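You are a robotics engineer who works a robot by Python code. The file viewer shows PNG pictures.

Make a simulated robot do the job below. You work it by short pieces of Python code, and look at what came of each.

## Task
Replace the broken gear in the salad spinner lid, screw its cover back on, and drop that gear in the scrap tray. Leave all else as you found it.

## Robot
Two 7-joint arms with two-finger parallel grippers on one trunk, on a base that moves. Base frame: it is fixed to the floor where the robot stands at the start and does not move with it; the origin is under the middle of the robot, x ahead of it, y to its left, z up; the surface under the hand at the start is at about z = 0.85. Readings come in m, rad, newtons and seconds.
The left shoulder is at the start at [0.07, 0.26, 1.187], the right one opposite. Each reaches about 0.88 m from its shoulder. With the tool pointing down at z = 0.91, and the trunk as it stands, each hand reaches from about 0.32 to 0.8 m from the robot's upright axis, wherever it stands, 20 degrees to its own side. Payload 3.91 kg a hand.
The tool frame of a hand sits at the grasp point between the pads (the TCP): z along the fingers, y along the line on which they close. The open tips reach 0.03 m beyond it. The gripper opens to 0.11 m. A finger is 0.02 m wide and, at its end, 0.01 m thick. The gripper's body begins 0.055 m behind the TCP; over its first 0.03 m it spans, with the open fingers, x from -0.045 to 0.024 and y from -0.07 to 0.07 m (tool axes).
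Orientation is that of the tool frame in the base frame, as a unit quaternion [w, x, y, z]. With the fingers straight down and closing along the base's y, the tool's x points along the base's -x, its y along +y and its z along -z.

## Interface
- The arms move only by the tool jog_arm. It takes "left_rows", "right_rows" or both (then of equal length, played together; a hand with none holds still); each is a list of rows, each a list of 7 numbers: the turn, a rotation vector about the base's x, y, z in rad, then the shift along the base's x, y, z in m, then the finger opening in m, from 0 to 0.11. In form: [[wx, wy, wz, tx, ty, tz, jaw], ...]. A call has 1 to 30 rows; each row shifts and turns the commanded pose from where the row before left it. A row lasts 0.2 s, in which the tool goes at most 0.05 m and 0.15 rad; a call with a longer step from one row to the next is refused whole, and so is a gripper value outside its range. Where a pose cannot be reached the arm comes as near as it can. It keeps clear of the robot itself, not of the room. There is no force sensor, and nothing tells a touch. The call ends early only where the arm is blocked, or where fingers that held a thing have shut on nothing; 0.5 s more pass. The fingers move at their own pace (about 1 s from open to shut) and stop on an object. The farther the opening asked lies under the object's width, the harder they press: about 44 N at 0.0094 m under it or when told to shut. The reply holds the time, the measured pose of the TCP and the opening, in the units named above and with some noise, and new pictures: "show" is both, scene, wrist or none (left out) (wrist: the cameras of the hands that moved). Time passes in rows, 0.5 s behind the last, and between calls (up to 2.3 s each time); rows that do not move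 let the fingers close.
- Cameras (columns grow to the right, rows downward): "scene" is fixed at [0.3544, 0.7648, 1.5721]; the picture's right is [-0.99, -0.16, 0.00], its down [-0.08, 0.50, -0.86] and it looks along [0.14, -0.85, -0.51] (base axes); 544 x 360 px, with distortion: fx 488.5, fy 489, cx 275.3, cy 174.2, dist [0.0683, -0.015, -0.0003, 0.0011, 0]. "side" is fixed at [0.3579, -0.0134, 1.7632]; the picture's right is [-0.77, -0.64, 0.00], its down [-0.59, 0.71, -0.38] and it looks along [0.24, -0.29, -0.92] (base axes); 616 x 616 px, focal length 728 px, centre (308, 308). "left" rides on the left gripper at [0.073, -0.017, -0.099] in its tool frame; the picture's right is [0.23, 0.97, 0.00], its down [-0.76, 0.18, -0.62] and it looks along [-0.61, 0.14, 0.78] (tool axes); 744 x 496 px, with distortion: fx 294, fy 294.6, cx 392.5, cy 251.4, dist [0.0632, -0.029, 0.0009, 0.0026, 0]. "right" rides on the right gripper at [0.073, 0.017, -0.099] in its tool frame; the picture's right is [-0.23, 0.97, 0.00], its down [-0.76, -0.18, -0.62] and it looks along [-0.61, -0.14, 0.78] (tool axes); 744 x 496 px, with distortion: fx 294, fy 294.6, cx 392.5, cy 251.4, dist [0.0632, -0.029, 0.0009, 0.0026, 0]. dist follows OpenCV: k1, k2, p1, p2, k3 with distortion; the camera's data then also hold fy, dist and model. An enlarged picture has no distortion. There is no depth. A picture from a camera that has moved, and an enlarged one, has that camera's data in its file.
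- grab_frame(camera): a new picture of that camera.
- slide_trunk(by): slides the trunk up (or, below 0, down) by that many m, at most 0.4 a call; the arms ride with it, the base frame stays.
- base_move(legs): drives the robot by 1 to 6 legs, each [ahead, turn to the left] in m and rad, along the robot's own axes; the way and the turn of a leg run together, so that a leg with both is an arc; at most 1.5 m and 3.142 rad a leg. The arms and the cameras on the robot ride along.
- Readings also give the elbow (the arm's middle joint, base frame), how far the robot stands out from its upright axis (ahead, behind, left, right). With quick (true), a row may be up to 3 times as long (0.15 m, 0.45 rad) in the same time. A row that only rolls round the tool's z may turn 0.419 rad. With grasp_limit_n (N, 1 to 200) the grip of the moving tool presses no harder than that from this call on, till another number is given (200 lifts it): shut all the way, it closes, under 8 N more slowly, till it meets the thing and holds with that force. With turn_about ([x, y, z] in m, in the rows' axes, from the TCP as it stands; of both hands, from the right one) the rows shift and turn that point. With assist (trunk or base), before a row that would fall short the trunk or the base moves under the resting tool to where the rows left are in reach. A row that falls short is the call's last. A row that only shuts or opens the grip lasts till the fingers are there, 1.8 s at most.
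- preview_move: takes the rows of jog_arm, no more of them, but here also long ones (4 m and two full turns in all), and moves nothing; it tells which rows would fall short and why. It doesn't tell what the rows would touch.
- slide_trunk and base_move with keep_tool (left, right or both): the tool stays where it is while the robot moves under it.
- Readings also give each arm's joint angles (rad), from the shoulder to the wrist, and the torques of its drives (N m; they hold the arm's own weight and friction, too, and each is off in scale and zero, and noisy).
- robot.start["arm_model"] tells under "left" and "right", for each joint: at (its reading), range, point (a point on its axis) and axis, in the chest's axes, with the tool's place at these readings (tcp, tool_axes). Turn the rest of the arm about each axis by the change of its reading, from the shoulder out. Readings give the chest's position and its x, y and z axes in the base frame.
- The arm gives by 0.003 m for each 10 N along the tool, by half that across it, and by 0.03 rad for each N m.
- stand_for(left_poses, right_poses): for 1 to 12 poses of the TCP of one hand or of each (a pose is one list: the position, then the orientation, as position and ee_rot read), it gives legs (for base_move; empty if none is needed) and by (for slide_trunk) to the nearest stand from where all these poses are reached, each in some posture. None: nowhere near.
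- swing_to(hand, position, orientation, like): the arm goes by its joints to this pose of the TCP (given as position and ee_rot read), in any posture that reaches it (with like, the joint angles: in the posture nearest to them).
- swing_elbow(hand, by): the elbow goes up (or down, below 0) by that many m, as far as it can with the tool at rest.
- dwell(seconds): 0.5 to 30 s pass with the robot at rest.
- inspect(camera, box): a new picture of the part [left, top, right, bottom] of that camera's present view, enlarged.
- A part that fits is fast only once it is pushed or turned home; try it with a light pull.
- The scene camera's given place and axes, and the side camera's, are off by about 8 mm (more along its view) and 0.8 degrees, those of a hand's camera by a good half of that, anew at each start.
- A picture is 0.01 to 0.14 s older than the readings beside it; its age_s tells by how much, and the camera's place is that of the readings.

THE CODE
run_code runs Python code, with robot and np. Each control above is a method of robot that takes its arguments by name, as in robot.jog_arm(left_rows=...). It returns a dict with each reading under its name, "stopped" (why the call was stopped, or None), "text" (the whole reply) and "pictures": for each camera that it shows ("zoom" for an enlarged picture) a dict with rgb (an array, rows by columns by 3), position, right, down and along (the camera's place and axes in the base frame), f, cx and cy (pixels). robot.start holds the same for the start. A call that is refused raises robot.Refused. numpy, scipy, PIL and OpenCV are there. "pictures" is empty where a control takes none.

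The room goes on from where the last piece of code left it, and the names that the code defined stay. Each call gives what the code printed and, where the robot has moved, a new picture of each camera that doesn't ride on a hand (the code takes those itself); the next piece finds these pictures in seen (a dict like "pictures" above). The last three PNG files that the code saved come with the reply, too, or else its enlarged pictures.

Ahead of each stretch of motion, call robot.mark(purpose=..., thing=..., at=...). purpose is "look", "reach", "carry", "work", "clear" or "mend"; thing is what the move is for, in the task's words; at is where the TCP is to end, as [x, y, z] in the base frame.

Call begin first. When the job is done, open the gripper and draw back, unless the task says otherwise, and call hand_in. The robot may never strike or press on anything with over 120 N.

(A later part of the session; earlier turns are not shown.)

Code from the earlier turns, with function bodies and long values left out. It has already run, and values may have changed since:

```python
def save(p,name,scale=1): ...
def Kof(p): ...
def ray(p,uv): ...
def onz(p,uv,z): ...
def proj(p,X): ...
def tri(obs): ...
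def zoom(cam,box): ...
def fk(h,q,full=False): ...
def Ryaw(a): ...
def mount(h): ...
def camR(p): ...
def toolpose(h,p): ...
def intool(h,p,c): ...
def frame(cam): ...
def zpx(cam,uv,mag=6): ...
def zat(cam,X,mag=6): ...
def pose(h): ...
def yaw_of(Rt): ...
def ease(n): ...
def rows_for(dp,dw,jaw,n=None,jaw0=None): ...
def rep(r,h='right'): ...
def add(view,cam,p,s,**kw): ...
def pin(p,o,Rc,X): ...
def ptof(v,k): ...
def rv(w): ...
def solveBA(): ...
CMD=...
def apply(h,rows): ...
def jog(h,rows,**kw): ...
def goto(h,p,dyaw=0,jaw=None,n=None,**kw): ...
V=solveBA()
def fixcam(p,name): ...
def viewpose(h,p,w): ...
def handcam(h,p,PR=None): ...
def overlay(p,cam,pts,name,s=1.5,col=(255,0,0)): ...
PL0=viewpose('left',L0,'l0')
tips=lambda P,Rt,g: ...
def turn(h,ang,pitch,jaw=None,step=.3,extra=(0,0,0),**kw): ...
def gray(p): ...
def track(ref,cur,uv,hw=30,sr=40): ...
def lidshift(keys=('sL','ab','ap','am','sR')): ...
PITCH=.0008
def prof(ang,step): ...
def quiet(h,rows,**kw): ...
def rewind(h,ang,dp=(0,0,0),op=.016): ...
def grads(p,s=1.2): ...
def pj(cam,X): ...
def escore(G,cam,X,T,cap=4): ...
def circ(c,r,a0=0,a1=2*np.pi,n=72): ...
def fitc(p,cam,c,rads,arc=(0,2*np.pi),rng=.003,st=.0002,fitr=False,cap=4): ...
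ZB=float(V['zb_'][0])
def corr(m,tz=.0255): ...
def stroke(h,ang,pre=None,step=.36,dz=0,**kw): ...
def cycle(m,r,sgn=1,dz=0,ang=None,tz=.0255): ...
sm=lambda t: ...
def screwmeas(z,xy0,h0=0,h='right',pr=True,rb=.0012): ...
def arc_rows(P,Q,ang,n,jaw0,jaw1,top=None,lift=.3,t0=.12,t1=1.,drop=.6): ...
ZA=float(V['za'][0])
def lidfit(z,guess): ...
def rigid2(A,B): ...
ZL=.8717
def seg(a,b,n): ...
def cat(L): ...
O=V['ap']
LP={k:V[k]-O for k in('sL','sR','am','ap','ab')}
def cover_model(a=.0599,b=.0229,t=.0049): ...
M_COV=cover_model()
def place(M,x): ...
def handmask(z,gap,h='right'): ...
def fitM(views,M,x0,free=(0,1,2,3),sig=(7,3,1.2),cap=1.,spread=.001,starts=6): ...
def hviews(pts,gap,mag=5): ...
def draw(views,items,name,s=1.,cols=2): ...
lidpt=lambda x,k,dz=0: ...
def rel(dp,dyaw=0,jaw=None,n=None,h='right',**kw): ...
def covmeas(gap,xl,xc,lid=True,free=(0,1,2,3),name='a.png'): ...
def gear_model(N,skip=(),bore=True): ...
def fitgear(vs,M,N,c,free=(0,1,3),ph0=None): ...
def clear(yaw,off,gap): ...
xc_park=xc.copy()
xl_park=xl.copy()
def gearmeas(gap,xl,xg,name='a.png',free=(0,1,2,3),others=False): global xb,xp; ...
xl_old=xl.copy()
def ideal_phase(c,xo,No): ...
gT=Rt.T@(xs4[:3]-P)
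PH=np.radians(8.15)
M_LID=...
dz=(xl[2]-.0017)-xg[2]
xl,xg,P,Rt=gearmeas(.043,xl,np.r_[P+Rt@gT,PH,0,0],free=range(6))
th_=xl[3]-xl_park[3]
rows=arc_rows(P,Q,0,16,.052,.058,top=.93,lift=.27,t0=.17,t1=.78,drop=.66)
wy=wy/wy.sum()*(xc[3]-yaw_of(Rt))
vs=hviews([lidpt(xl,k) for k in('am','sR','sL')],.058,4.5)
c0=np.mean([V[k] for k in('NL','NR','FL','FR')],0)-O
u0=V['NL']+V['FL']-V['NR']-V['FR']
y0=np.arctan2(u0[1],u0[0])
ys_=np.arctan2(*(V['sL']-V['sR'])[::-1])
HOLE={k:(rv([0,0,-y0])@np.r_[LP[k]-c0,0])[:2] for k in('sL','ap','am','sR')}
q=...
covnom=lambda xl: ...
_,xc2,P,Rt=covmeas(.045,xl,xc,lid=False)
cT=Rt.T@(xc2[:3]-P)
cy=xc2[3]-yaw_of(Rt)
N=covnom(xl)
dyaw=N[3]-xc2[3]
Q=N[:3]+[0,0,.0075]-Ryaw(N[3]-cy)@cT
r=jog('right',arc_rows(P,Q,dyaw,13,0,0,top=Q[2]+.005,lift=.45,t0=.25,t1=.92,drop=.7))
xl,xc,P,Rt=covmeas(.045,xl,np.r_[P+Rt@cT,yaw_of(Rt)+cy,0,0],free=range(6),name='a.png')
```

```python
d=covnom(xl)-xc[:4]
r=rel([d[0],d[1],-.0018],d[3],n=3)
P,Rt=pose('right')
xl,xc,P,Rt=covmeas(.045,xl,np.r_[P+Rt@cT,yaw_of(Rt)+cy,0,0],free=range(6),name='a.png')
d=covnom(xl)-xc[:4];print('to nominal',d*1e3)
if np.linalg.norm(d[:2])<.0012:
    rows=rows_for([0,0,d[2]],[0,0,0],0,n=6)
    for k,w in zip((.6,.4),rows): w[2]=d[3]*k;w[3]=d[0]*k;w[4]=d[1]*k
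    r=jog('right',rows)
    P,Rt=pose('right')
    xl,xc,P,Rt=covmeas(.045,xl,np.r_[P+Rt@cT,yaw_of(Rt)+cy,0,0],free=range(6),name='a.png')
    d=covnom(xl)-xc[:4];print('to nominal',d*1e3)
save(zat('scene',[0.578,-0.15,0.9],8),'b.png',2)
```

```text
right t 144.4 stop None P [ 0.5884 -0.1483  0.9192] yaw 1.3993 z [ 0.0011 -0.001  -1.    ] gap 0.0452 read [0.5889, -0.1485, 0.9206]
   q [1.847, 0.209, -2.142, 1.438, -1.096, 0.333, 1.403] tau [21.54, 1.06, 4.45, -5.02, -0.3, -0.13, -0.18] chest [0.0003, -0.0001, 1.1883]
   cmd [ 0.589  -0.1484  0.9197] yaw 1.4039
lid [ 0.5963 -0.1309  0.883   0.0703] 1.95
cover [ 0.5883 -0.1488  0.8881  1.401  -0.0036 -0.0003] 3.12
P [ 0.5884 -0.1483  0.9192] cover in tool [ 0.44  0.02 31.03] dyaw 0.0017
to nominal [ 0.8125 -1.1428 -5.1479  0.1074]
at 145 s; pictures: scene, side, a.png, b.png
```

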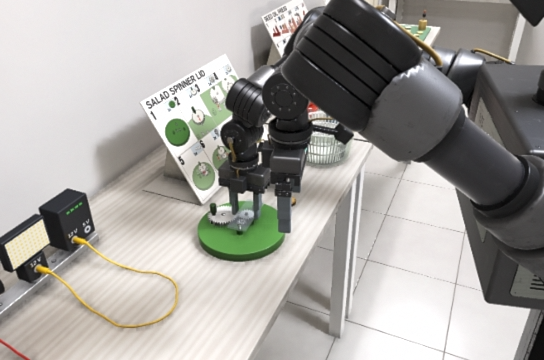

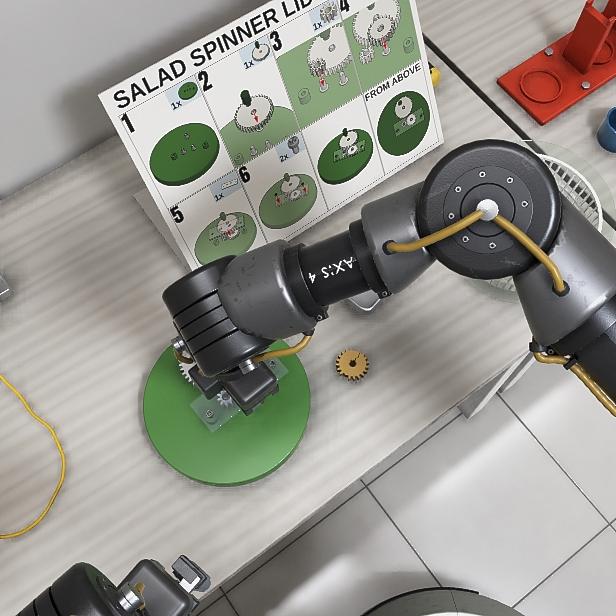

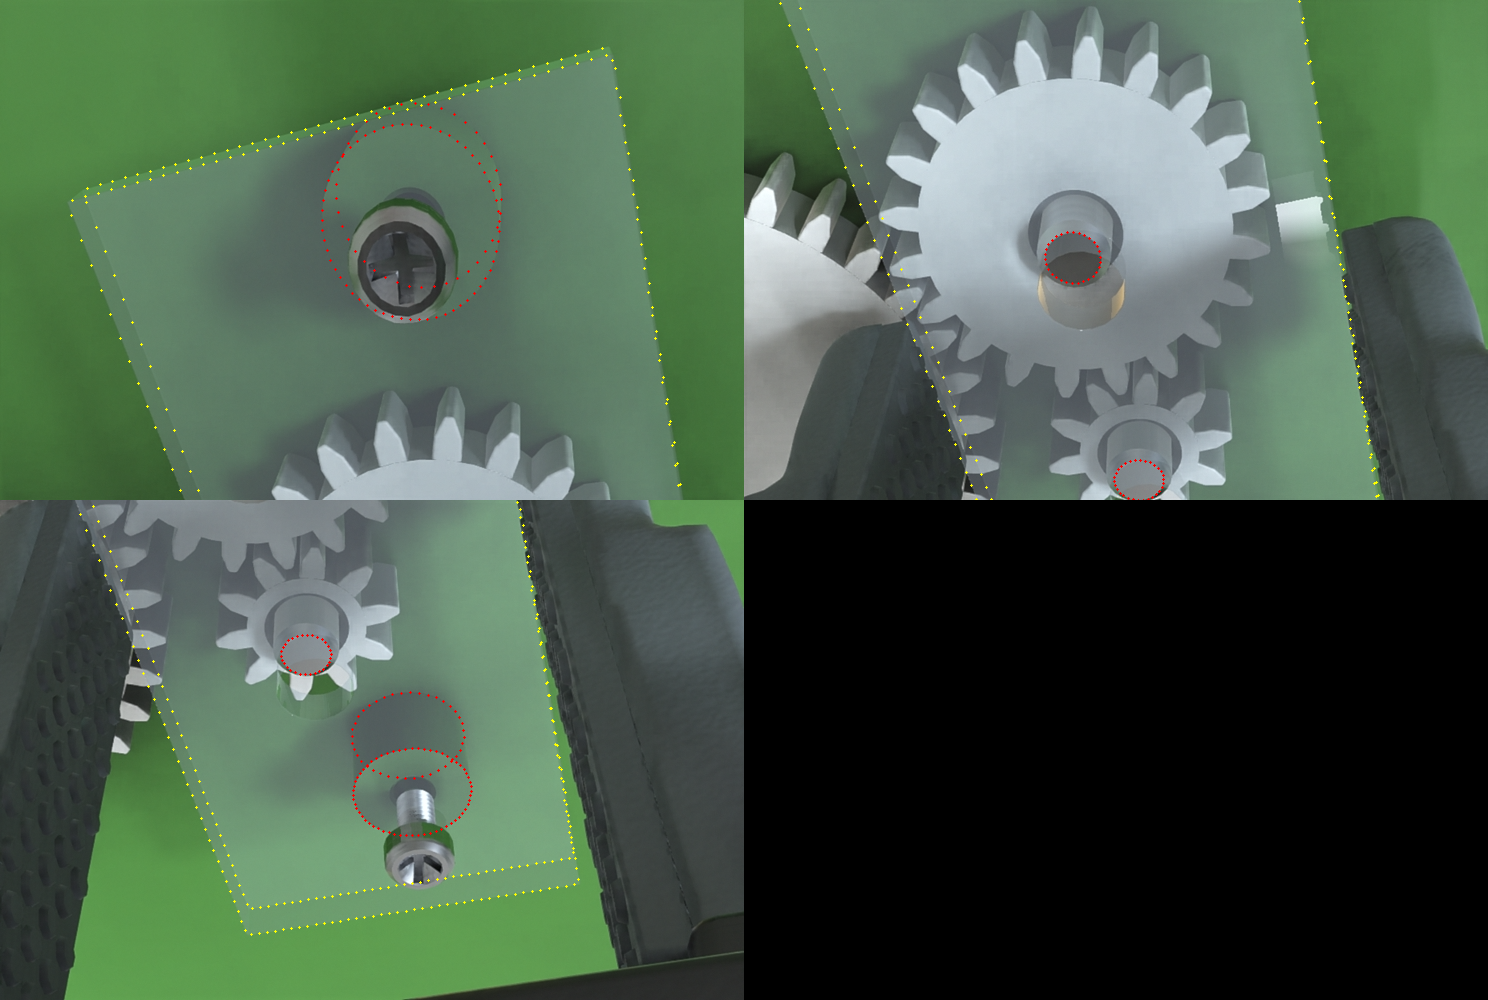

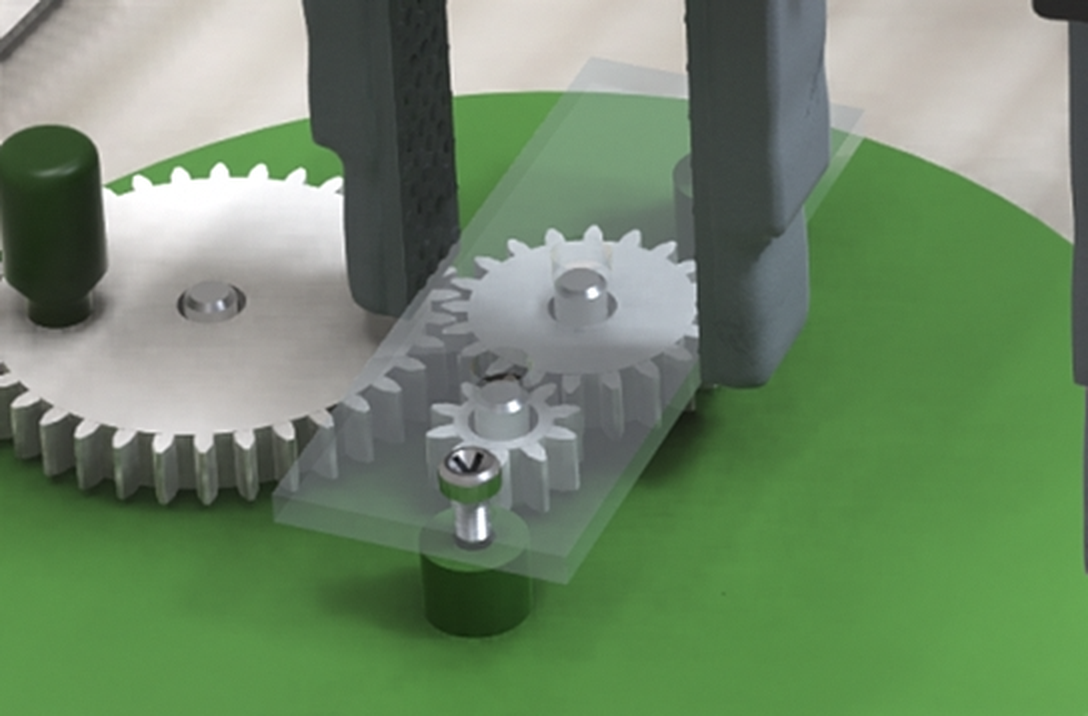

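```python
rows=rows_for([0,0,d[2]],[0,0,0],0,n=6)
for k,w in zip((.4,.3),rows): w[3]=d[0]*k;w[4]=d[1]*k
r=jog('right',rows)
P,Rt=pose('right')
xl,xc,P,Rt=covmeas(.045,xl,np.r_[P+Rt@cT,yaw_of(Rt)+cy,0,0],free=range(6),name='a.png')
d=covnom(xl)-xc[:4];print('to nominal',d*1e3)
save(zat('scene',[0.578,-0.15,0.9],8),'b.png',2)
save(zpx('side',(240,390),6),'c.png',1.6)
```

```text
right t 146.0 stop None P [ 0.589  -0.1498  0.9142] yaw 1.3989 z [-0.0006 -0.0009 -1.    ] gap 0.0452 read [0.5899, -0.15, 0.9158]
   q [1.838, 0.209, -2.143, 1.433, -1.093, 0.326, 1.4] tau [21.91, 0.83, 3.94, -5.47, -0.14, 0.0, -0.16] chest [0.0002, -0.0001, 1.1883]
   cmd [ 0.5895 -0.1492  0.9145] yaw 1.4039
lid [ 0.5963 -0.1315  0.8826  0.0733] 1.97
cover [ 0.5888 -0.1502  0.8832  1.4007 -0.0037  0.0021] 3.15
P [ 0.589  -0.1498  0.9142] cover in tool [ 0.44  0.03 31.  ] dyaw 0.0017
to nominal [ 0.3846 -0.3621 -0.5749  3.4518]
at 146 s; pictures: scene, side, a.png, b.png, c.png
```

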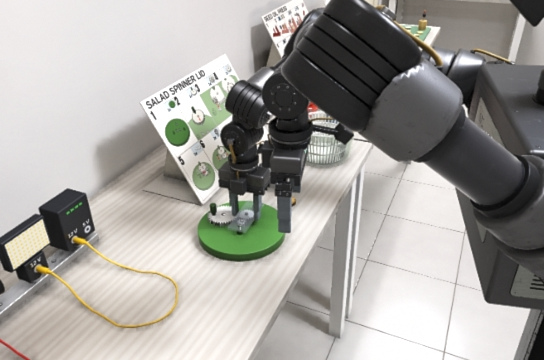

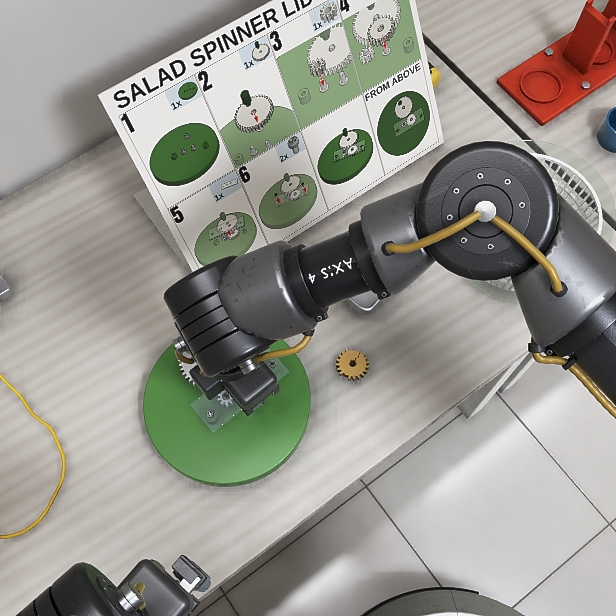

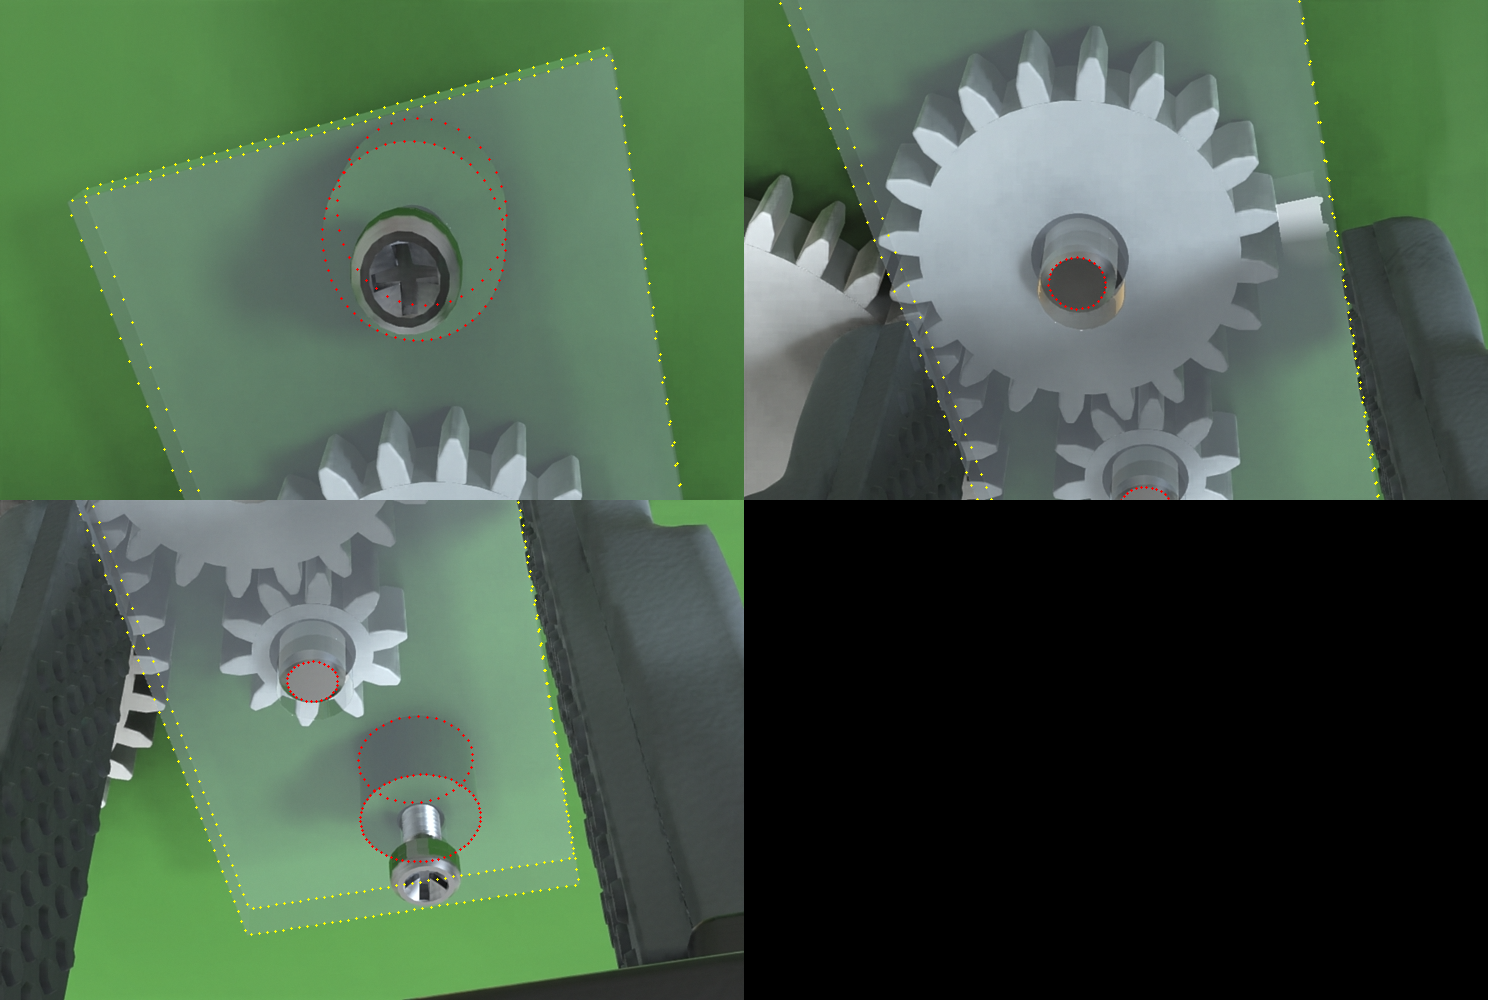

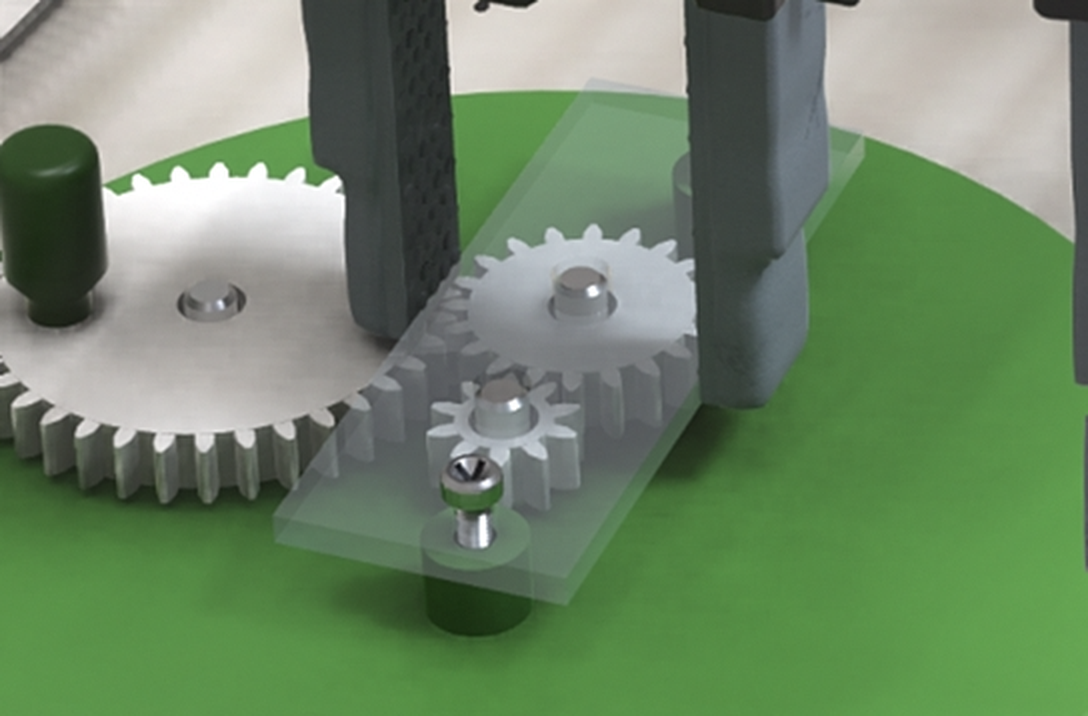

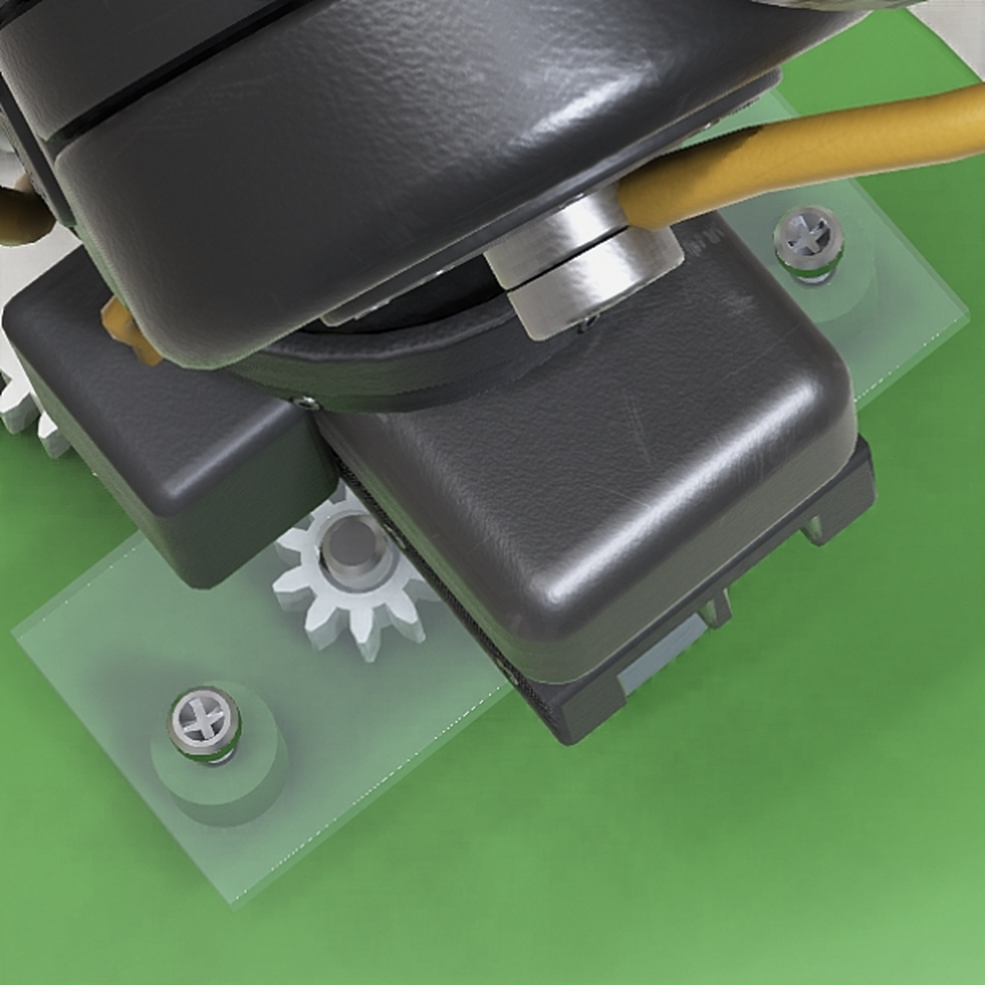

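```python
r=quiet('right',[[0,0,.002,.0002,-.0002,-.0007,0]])
robot.mark(purpose='clear',thing='cover',at=[float(P[0]),float(P[1]),0.935])
r=quiet('right',[[0]*6+[.054]])
xl,xc,P,Rt=covmeas(.054,xl,xc,free=range(6),name='b.png');print('to nominal',(covnom(xl)-xc[:4])*1e3)
sLxy=lidpt(xl,'sL')[:2];Q=np.r_[sLxy,xl[2]+.0465]
robot.mark(purpose='reach',thing='left screw of the cover',at=[*map(float,sLxy),0.921])
ang=r['right_joint angles'][6]+2.9
rows=arc_rows(P,Q,0,17,.054,.016,top=.937,lift=.3,t0=.2,t1=.85,drop=.7)
wy=np.r_[0,0,.15,.45,.85,[1]*10,.8,.35];wy=wy/wy.sum()*ang
for i,(w,d) in enumerate(zip(rows,wy)): w[2]=d;w[6]=.054 if i<4 else .016
CMD['right']['p']=P.copy()
r=jog('right',rows,quick=True,grasp_limit_n=200)
zo=zpx('right',(392,215));m=screwmeas(zo,sLxy,.003);save(zo,'a.png',1.5)
```

```text
lid [ 0.5965 -0.1317  0.8827  0.0722] 2.08
cover [ 0.5896 -0.1503  0.8829  1.4055 -0.005   0.0007] 3.15
P [ 0.59   -0.1498  0.9125] cover in tool [ 0.51  0.25 29.58] dyaw 0.0047
to nominal [-0.2385 -0.3796 -0.1966 -2.4534]
right t 150.8 stop None P [ 0.5934 -0.102   0.9285] yaw -0.5806 z [ 0.0018 -0.0015 -1.    ] gap 0.0165 read [0.5942, -0.1005, 0.9301]
   q [1.943, 0.042, -2.332, 1.403, -0.887, 0.478, -2.745] tau [22.01, 3.08, 3.39, -6.99, -0.1, -0.1, -0.18] chest [0.0002, -0.0001, 1.1885]
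   cmd [ 0.5936 -0.102   0.9292] yaw -0.5823
   boss [ 0.593  -0.1005] rise 3.13 mm side 0.02 head in tool [ 1.19  1.01 32.92] Pz 0.9285 q 2.3 1.6
at 151 s; pictures: scene, side, b.png, a.png
```

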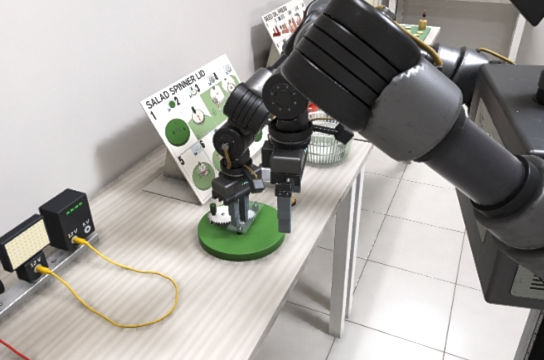

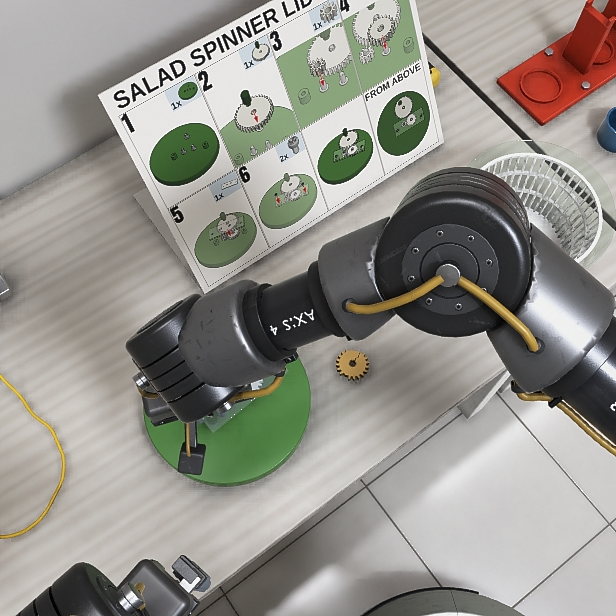

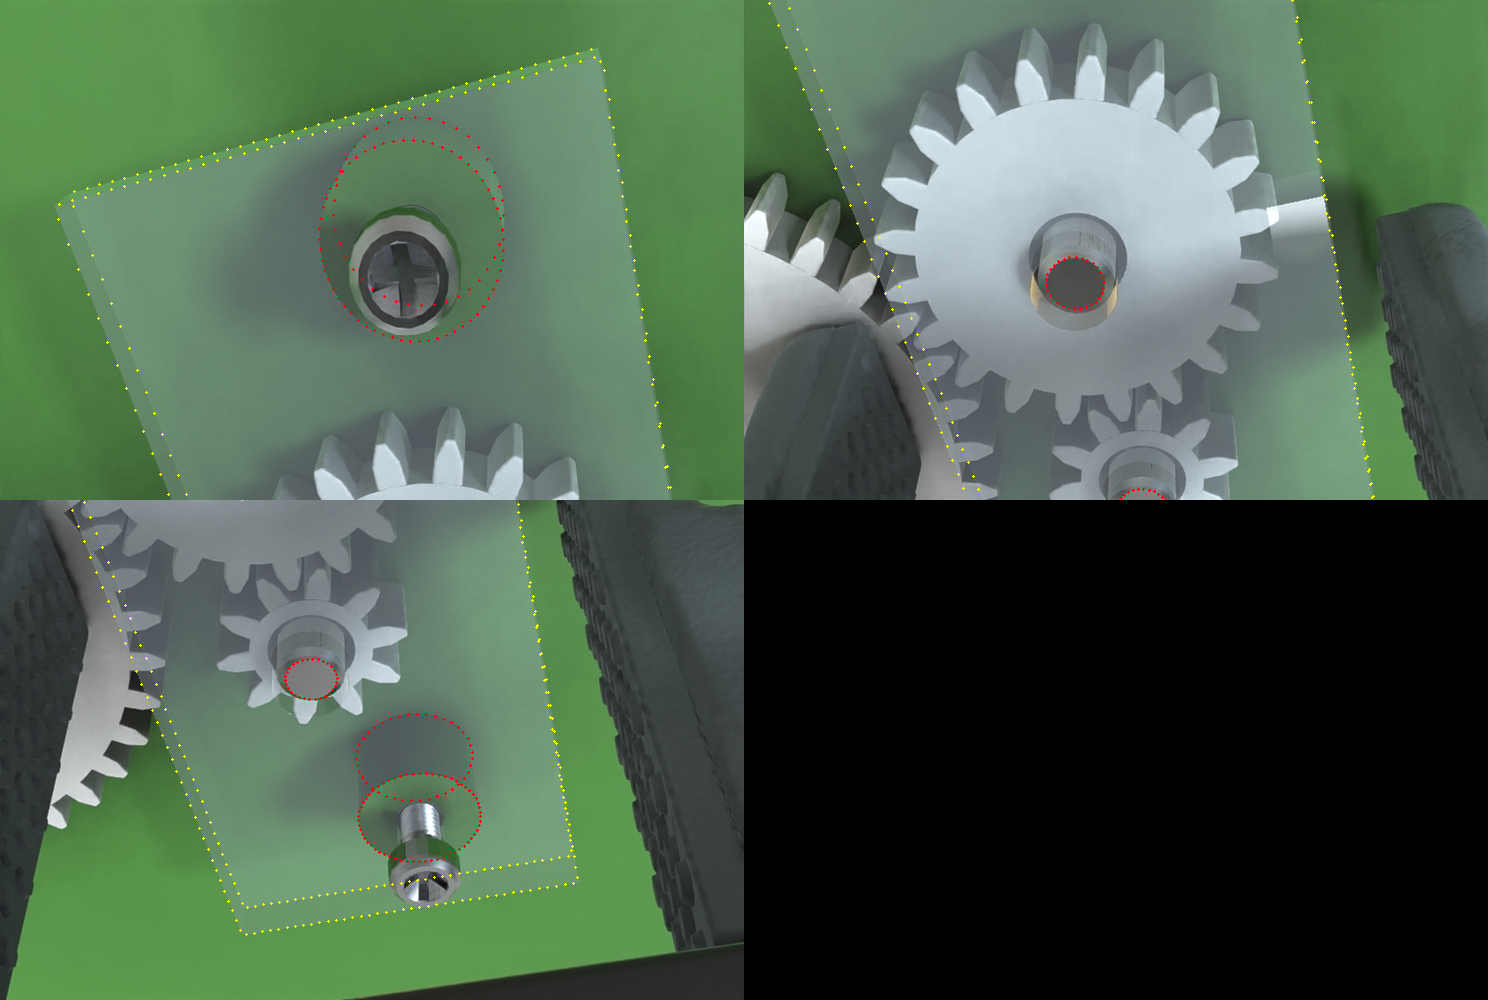

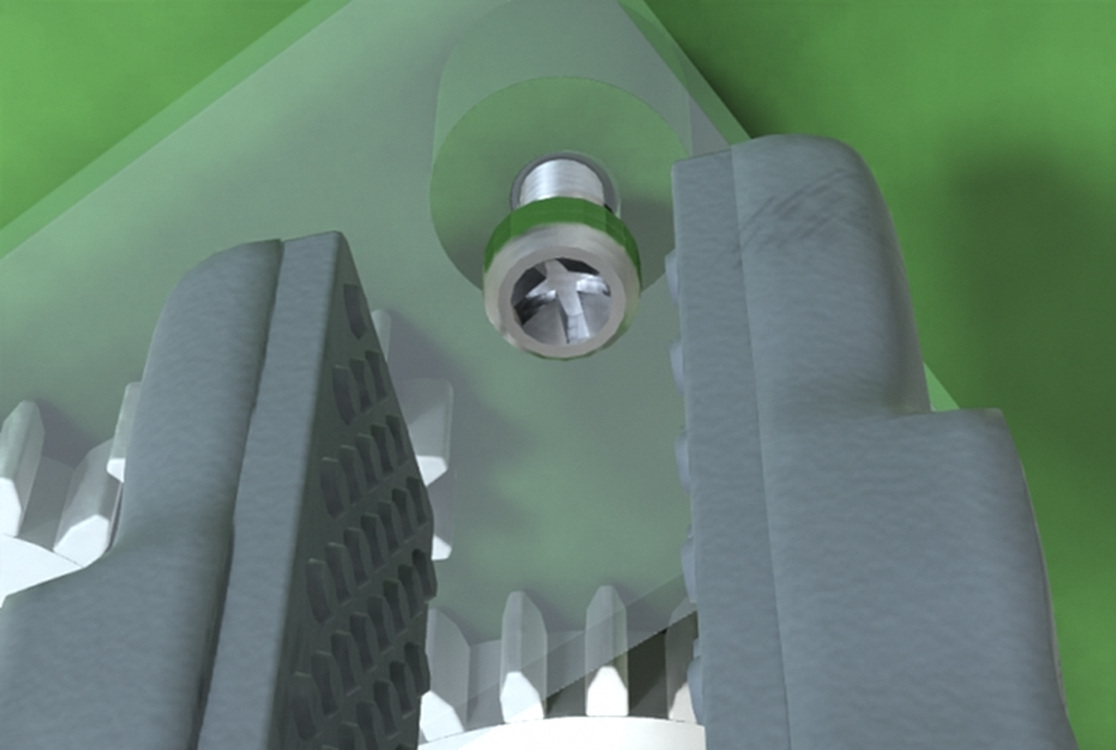

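```python
def corr(m,tz=.0258,g=.7):
    c=m['R']@(m['inT']-[0,0,tz]);return c*[g,g,1 if abs(c[2])>.002 else g]
def stroke(h,ang,pre=None,step=.36,dz=0,press=0,**kw):
    w=prof(ang,step)
    body=[[0,0,ang*k,0,0,(PITCH*ang/2/np.pi+dz)*k-(press/3 if i<3 else 0),0.] for i,k in enumerate(w)]
    rows=([] if pre is None or np.linalg.norm(pre)<.0005 else [[0,0,0,*pre,CMD[h]['jaw']]])+[[0]*6+[0.]]+body
    return quiet(h,rows,**kw)
r=quiet('right',rows_for(corr(m),[0,0,.06],.016,n=3))
zo=zpx('right',(392,215));m=screwmeas(zo,sLxy,.003)
robot.mark(purpose='work',thing='left screw of the cover',at=[*map(float,sLxy),0.9185])
a=r['right_joint angles'][6]-2.9
r=stroke('right',a,corr(m),step=.3,press=.0008);inL=a
z=zpx('right',(392,215));m=screwmeas(z,m['B'][:2],.0024);print(a,r['right_joint angles'],r['right_finger_gap'])
save(z,'a.png',1.5)
xl,q=fitM(hviews([lidpt(xl,k) for k in('am','sR','sL')],.008,4.5),M_LID,xl);print(xl,q)
```

```text
boss [ 0.5928 -0.1004] rise 3.39 mm side 0.06 head in tool [ 0.21 -0.18 27.23] Pz 0.9230 q 2.8 1.9
   boss [ 0.5936 -0.0989] rise 2.75 mm side 0.04 head in tool [-0.62 -0.06 27.39] Pz 0.9226 q 2.4 1.5
-5.694 [1.745, 0.126, -1.932, 1.288, -1.297, 0.262, 2.672] 0.0077
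[ 0.5966 -0.1287  0.8836  0.0731] 2.1346250785150556
at 157 s; pictures: scene, side, a.png
```

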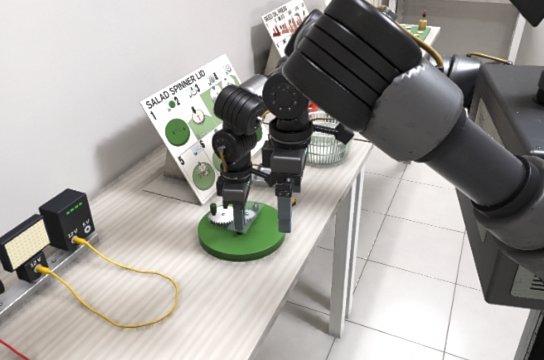

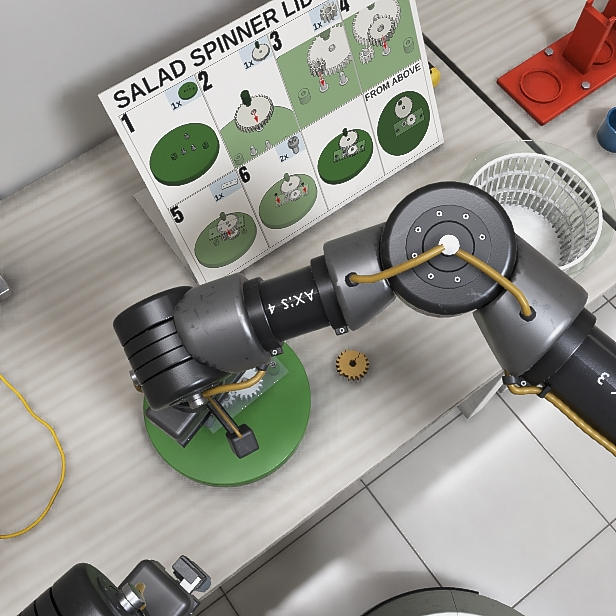

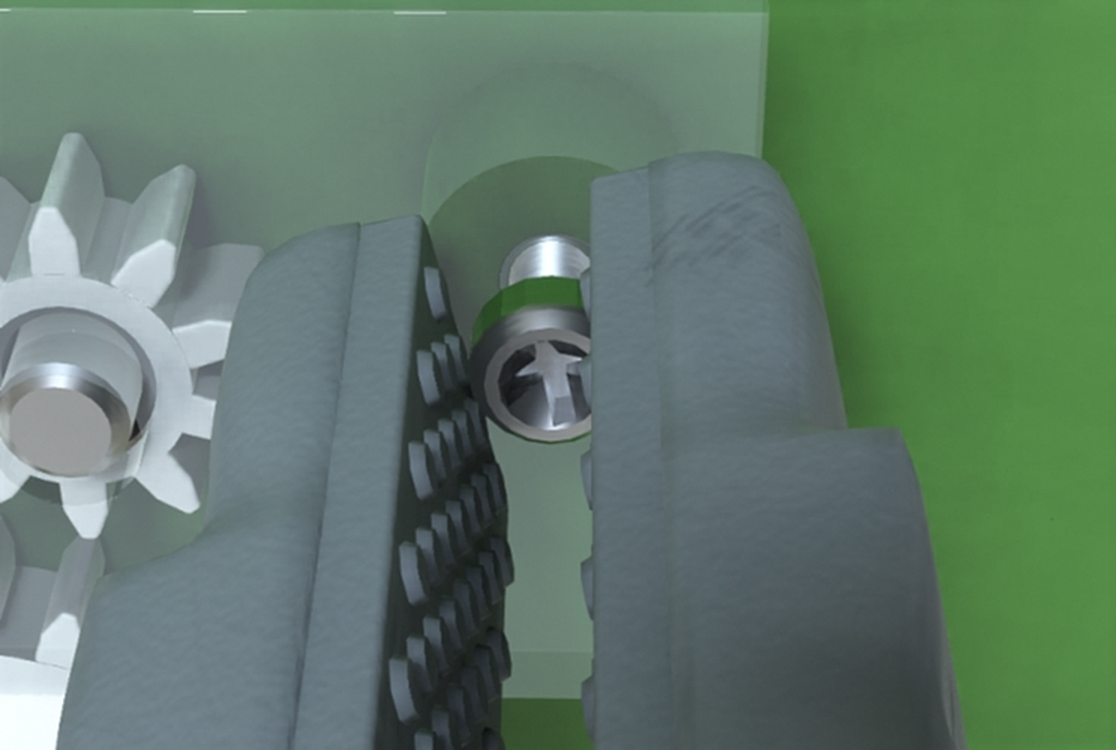

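```python
def meas(key,gap,h0):
    global xl
    vs=hviews([lidpt(xl,k) for k in('am','sR','sL','ab')],gap,4.5)
    x,q=fitM(vs,M_LID,xl,starts=8)
    if q>1.5: xl=x
    z=zpx('right',(392,215));zc=dict(z);zc['position']=z['position']-[0,0,xl[2]-ZB]
    print('  lid',x,'q%.2f'%q);return screwmeas(zc,lidpt(xl,key)[:2],h0),z
def cyc(key,m,r,ang=None,press=.0004,step=.36,tz=.0258,back=None):
    q7=r['right_joint angles'][6]
    r=rewind('right',q7+2.98 if back is None else back,corr(m,tz))
    m,zo=meas(key,.016,m['rise']);q7=r['right_joint angles'][6]
    c=corr(m,tz);assert np.linalg.norm(c)<.004
    a=q7-2.92 if ang is None else ang
    r=stroke('right',a,c,press=press,step=step)
    m,z=meas(key,.008,max(0,m['rise']+a/2/np.pi*PITCH));print('turned %.2f'%a,'gap',r['right_finger_gap'],r['right_joint angles'],r['right_joint torques'])
    return m,r,zo,z,a
m,z=meas('sL',.008,.0025)
for i in range(2):
    m,r,zo,z,a=cyc('sL',m,r);inL+=a
print(inL/2/np.pi);save(zo,'a.png',1.5);save(z,'b.png',1.5)
```

```text
lid [ 0.5966 -0.1287  0.8836  0.0732] q2.12
   boss [ 0.5936 -0.0989] rise 2.75 mm side 0.03 head in tool [-0.65 -0.06 27.44] Pz 0.9226 q 2.5 1.5
  lid [ 0.5967 -0.1302  0.8814  0.0698] q2.03
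   boss [ 0.5936 -0.1004] rise 2.68 mm side 0.02 head in tool [ 0.79 -0.03 25.19] Pz 0.9203 q 2.8 1.9
  lid [ 0.596  -0.1305  0.8827  0.0596] q2.10
   boss [ 0.5933 -0.1005] rise 2.18 mm side 0.13 head in tool [-0.59 -0.17 25.93] Pz 0.9205 q 2.2 1.5
turned -5.70 gap 0.0078 [1.752, 0.127, -1.957, 1.299, -1.267, 0.276, 2.728] [24.78, 1.96, 5.44, -5.07, -0.21, -0.02, -0.25]
  lid [ 0.5958 -0.1302  0.8836  0.0609] q2.24
   boss [ 0.5931 -0.1004] rise 1.98 mm side 0.02 head in tool [-0.09  0.64 26.62] Pz 0.9210 q 2.6 2.0
  lid [ 0.5952 -0.129   0.8827  0.061 ] q2.17
   boss [ 0.5926 -0.0991] rise 1.26 mm side 0.07 head in tool [-0.18 -0.07 27.08] Pz 0.9207 q 2.3 1.4
turned -5.68 gap 0.0072 [1.738, 0.124, -1.927, 1.281, -1.299, 0.258, 2.686] [21.89, 1.45, 4.69, -4.9, 0.12, -0.44, -0.18]
-2.7164565686924695
at 175 s; pictures: scene, side, a.png, b.png
```

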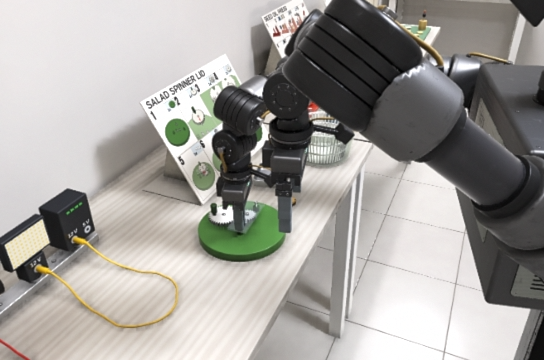

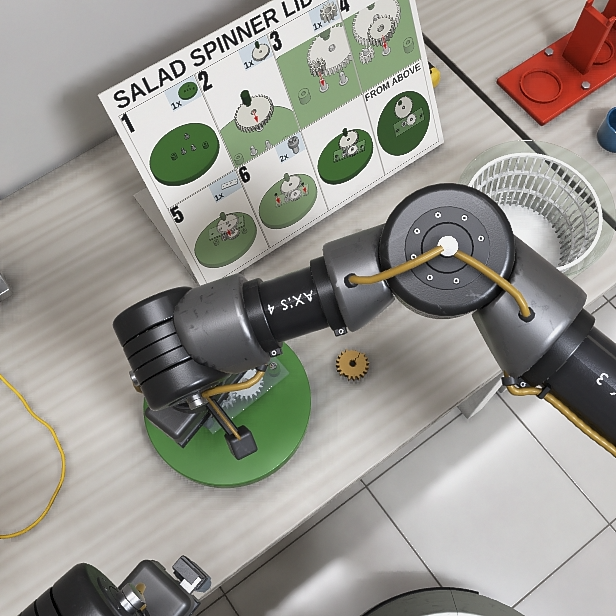

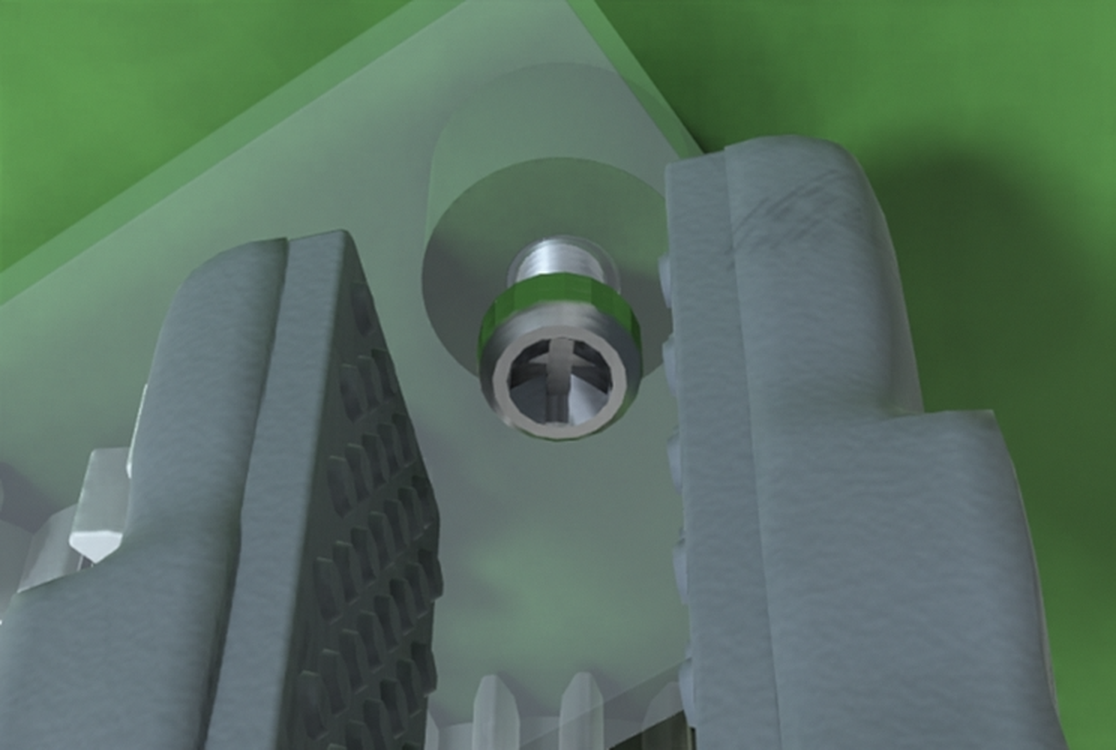

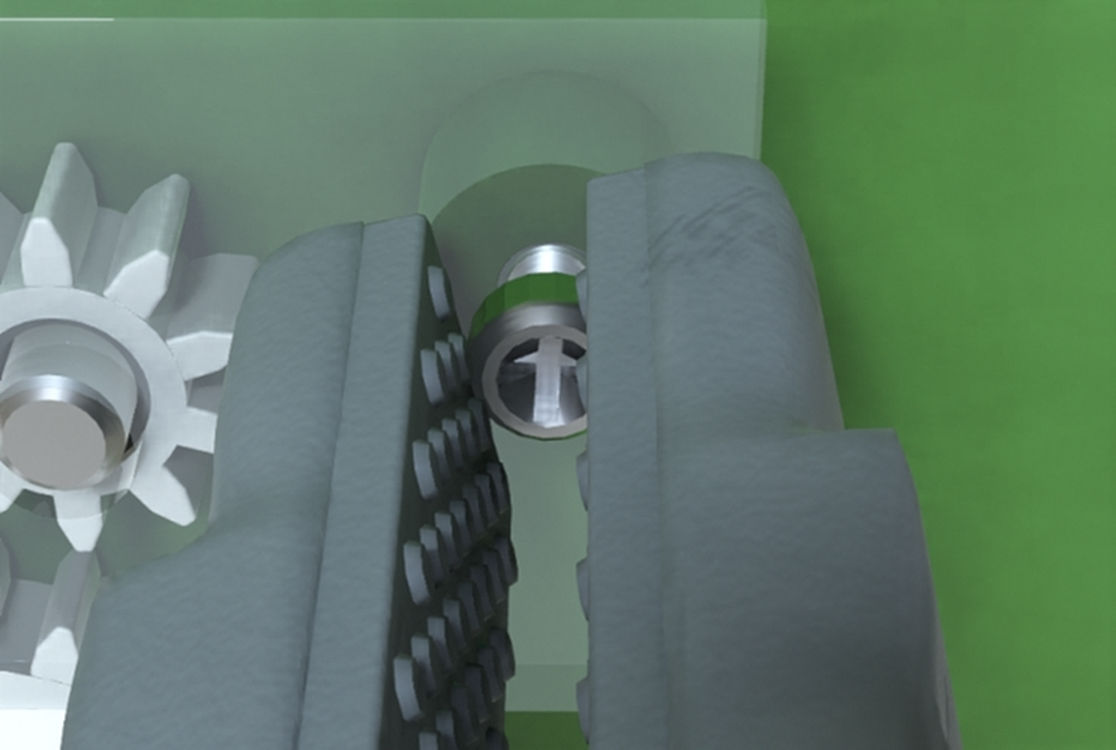

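```python
m,r,zo,z,a=cyc('sL',m,r,ang=-5.8);inL+=a
print(inL)
def covchk(gap,name='c.png'):
    global xc
    N=covnom(xl);uu=np.array([np.cos(N[3]),np.sin(N[3]),0])
    vs=hviews([N[:3]+uu*a for a in(-.05,-.012,.045)],gap,4.5)
    xc,q=fitM(vs,M_COV,N,free=(0,1,2,3),cap=.5);d=xc-N;print('cover off nominal (u,v,z mm; mrad)',(rv([0,0,-N[3]])@d[:3]*1e3).round(2),round(d[3]*1e3,1),'q%.2f'%q)
    draw(vs,[(M_LID,xl),(M_COV,xc)],name)
covchk(.008)
```

```text
lid [ 0.596  -0.1307  0.8829  0.0594] q2.20
   boss [ 0.5933 -0.1009] rise 1.22 mm side 0.02 head in tool [ 0.22 -0.16 25.14] Pz 0.9188 q 2.8 1.9
  lid [ 0.5956 -0.1294  0.8818  0.0483] q2.15
   boss [ 0.5933 -0.0996] rise 0.47 mm side 0.05 head in tool [ 0.32 -0.04 25.82] Pz 0.9187 q 2.2 1.6
turned -5.80 gap 0.0078 [1.738, 0.126, -1.932, 1.288, -1.29, 0.253, 2.827] [21.08, 2.02, 4.81, -3.83, -0.4, 0.01, -0.27]
-22.868
cover off nominal (u,v,z mm; mrad) [ 0.37  0.04 -0.09] -23.6 q3.06
at 185 s; pictures: scene, side, c.png
```

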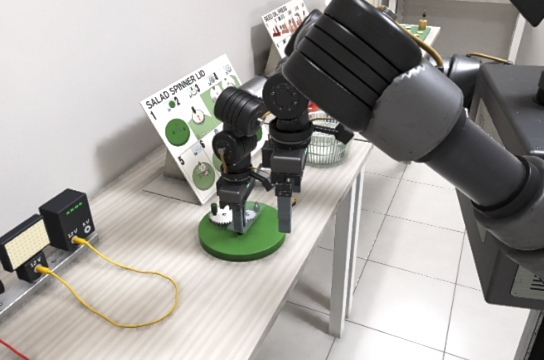

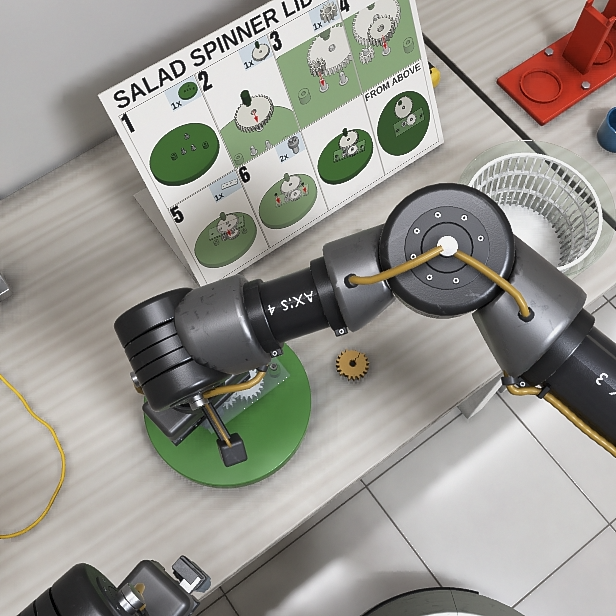

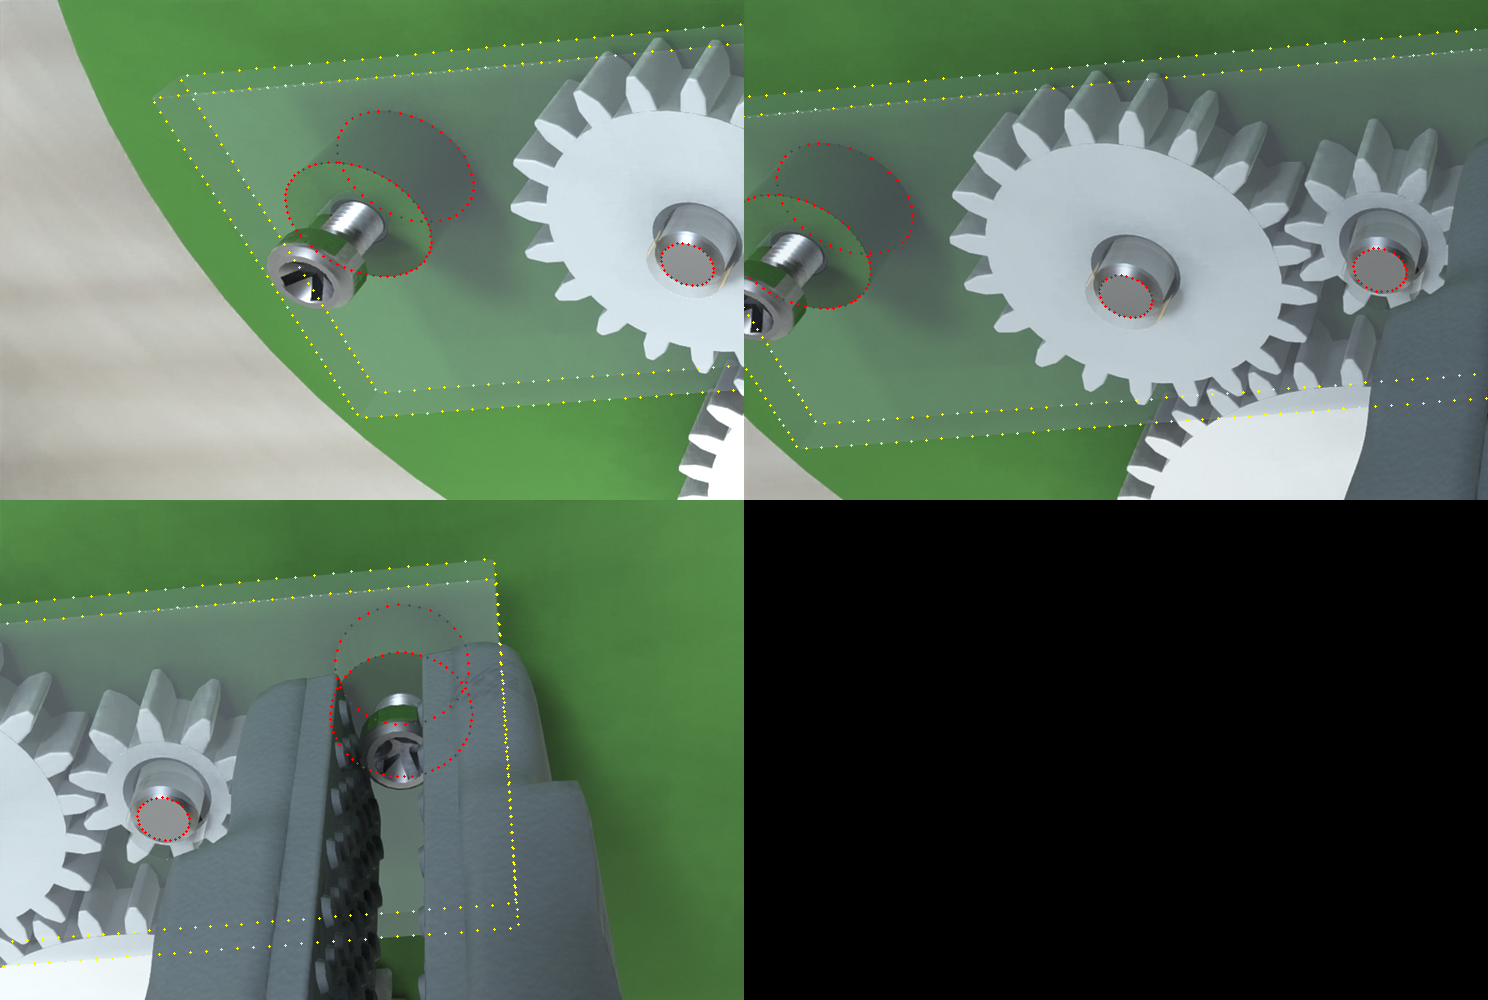

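```python
X=lidpt(xl,'sR');v1=hviews([X+[0,0,.006]],.008,6)[0]
zl=zat('left',X,7);v2=(zl,handcam('left',zl,PL0),None)
zc=zat('scene',X+[-.008,0,.012],9);v3=(zc,fixcam(zc,'scene'),None)
MB=cat([circ([0,0,0],.008,n=60),circ([0,0,ZL-ZB],.008,n=40)]);MH=cat([circ([0,0,0],.0028,n=40),circ([0,0,0],.00357,n=40)])
A_=[];b_=[]
for v in(v1,v2,v3):
    xb_,q1=fitM([v],MB,np.r_[X[:2],ZB if v is not v1 else X[2],0],free=(0,1),sig=(3,1.5,1),spread=.001,starts=12,cap=.7)
    xh_,q2=fitM([v],MH,xb_+[0,0,.012,0],free=(0,1),sig=(1.5,1),spread=.0015,starts=40,cap=4)
    o=v[1]['position'];d=xh_[:3]-o;d/=np.linalg.norm(d);Mx=np.eye(3)-np.outer(d,d);A_.append(Mx);b_.append(Mx@(xh_[:3]-xb_[:3]));print(q1,q2,(xh_-xb_)*1e3)
    draw([v],[(MB,xb_),(MH,xh_)],'abc'[len(A_)-1]+'.png',1.5)
print(np.linalg.solve(sum(A_),sum(b_))*1e3)
```

```text
1.940223402464498 1.4344383588405685 [ 0.107 -0.093 12.     0.   ]
1.9719982386994064 1.5930277512761146 [-0.0476 -0.0741 12.      0.    ]
2.4551240097463123 1.9009716699561117 [-0.9169 -0.7147 12.      0.    ]
[-1.074   1.5124 13.6703]
at 185 s; pictures: a.png, b.png, c.png
```

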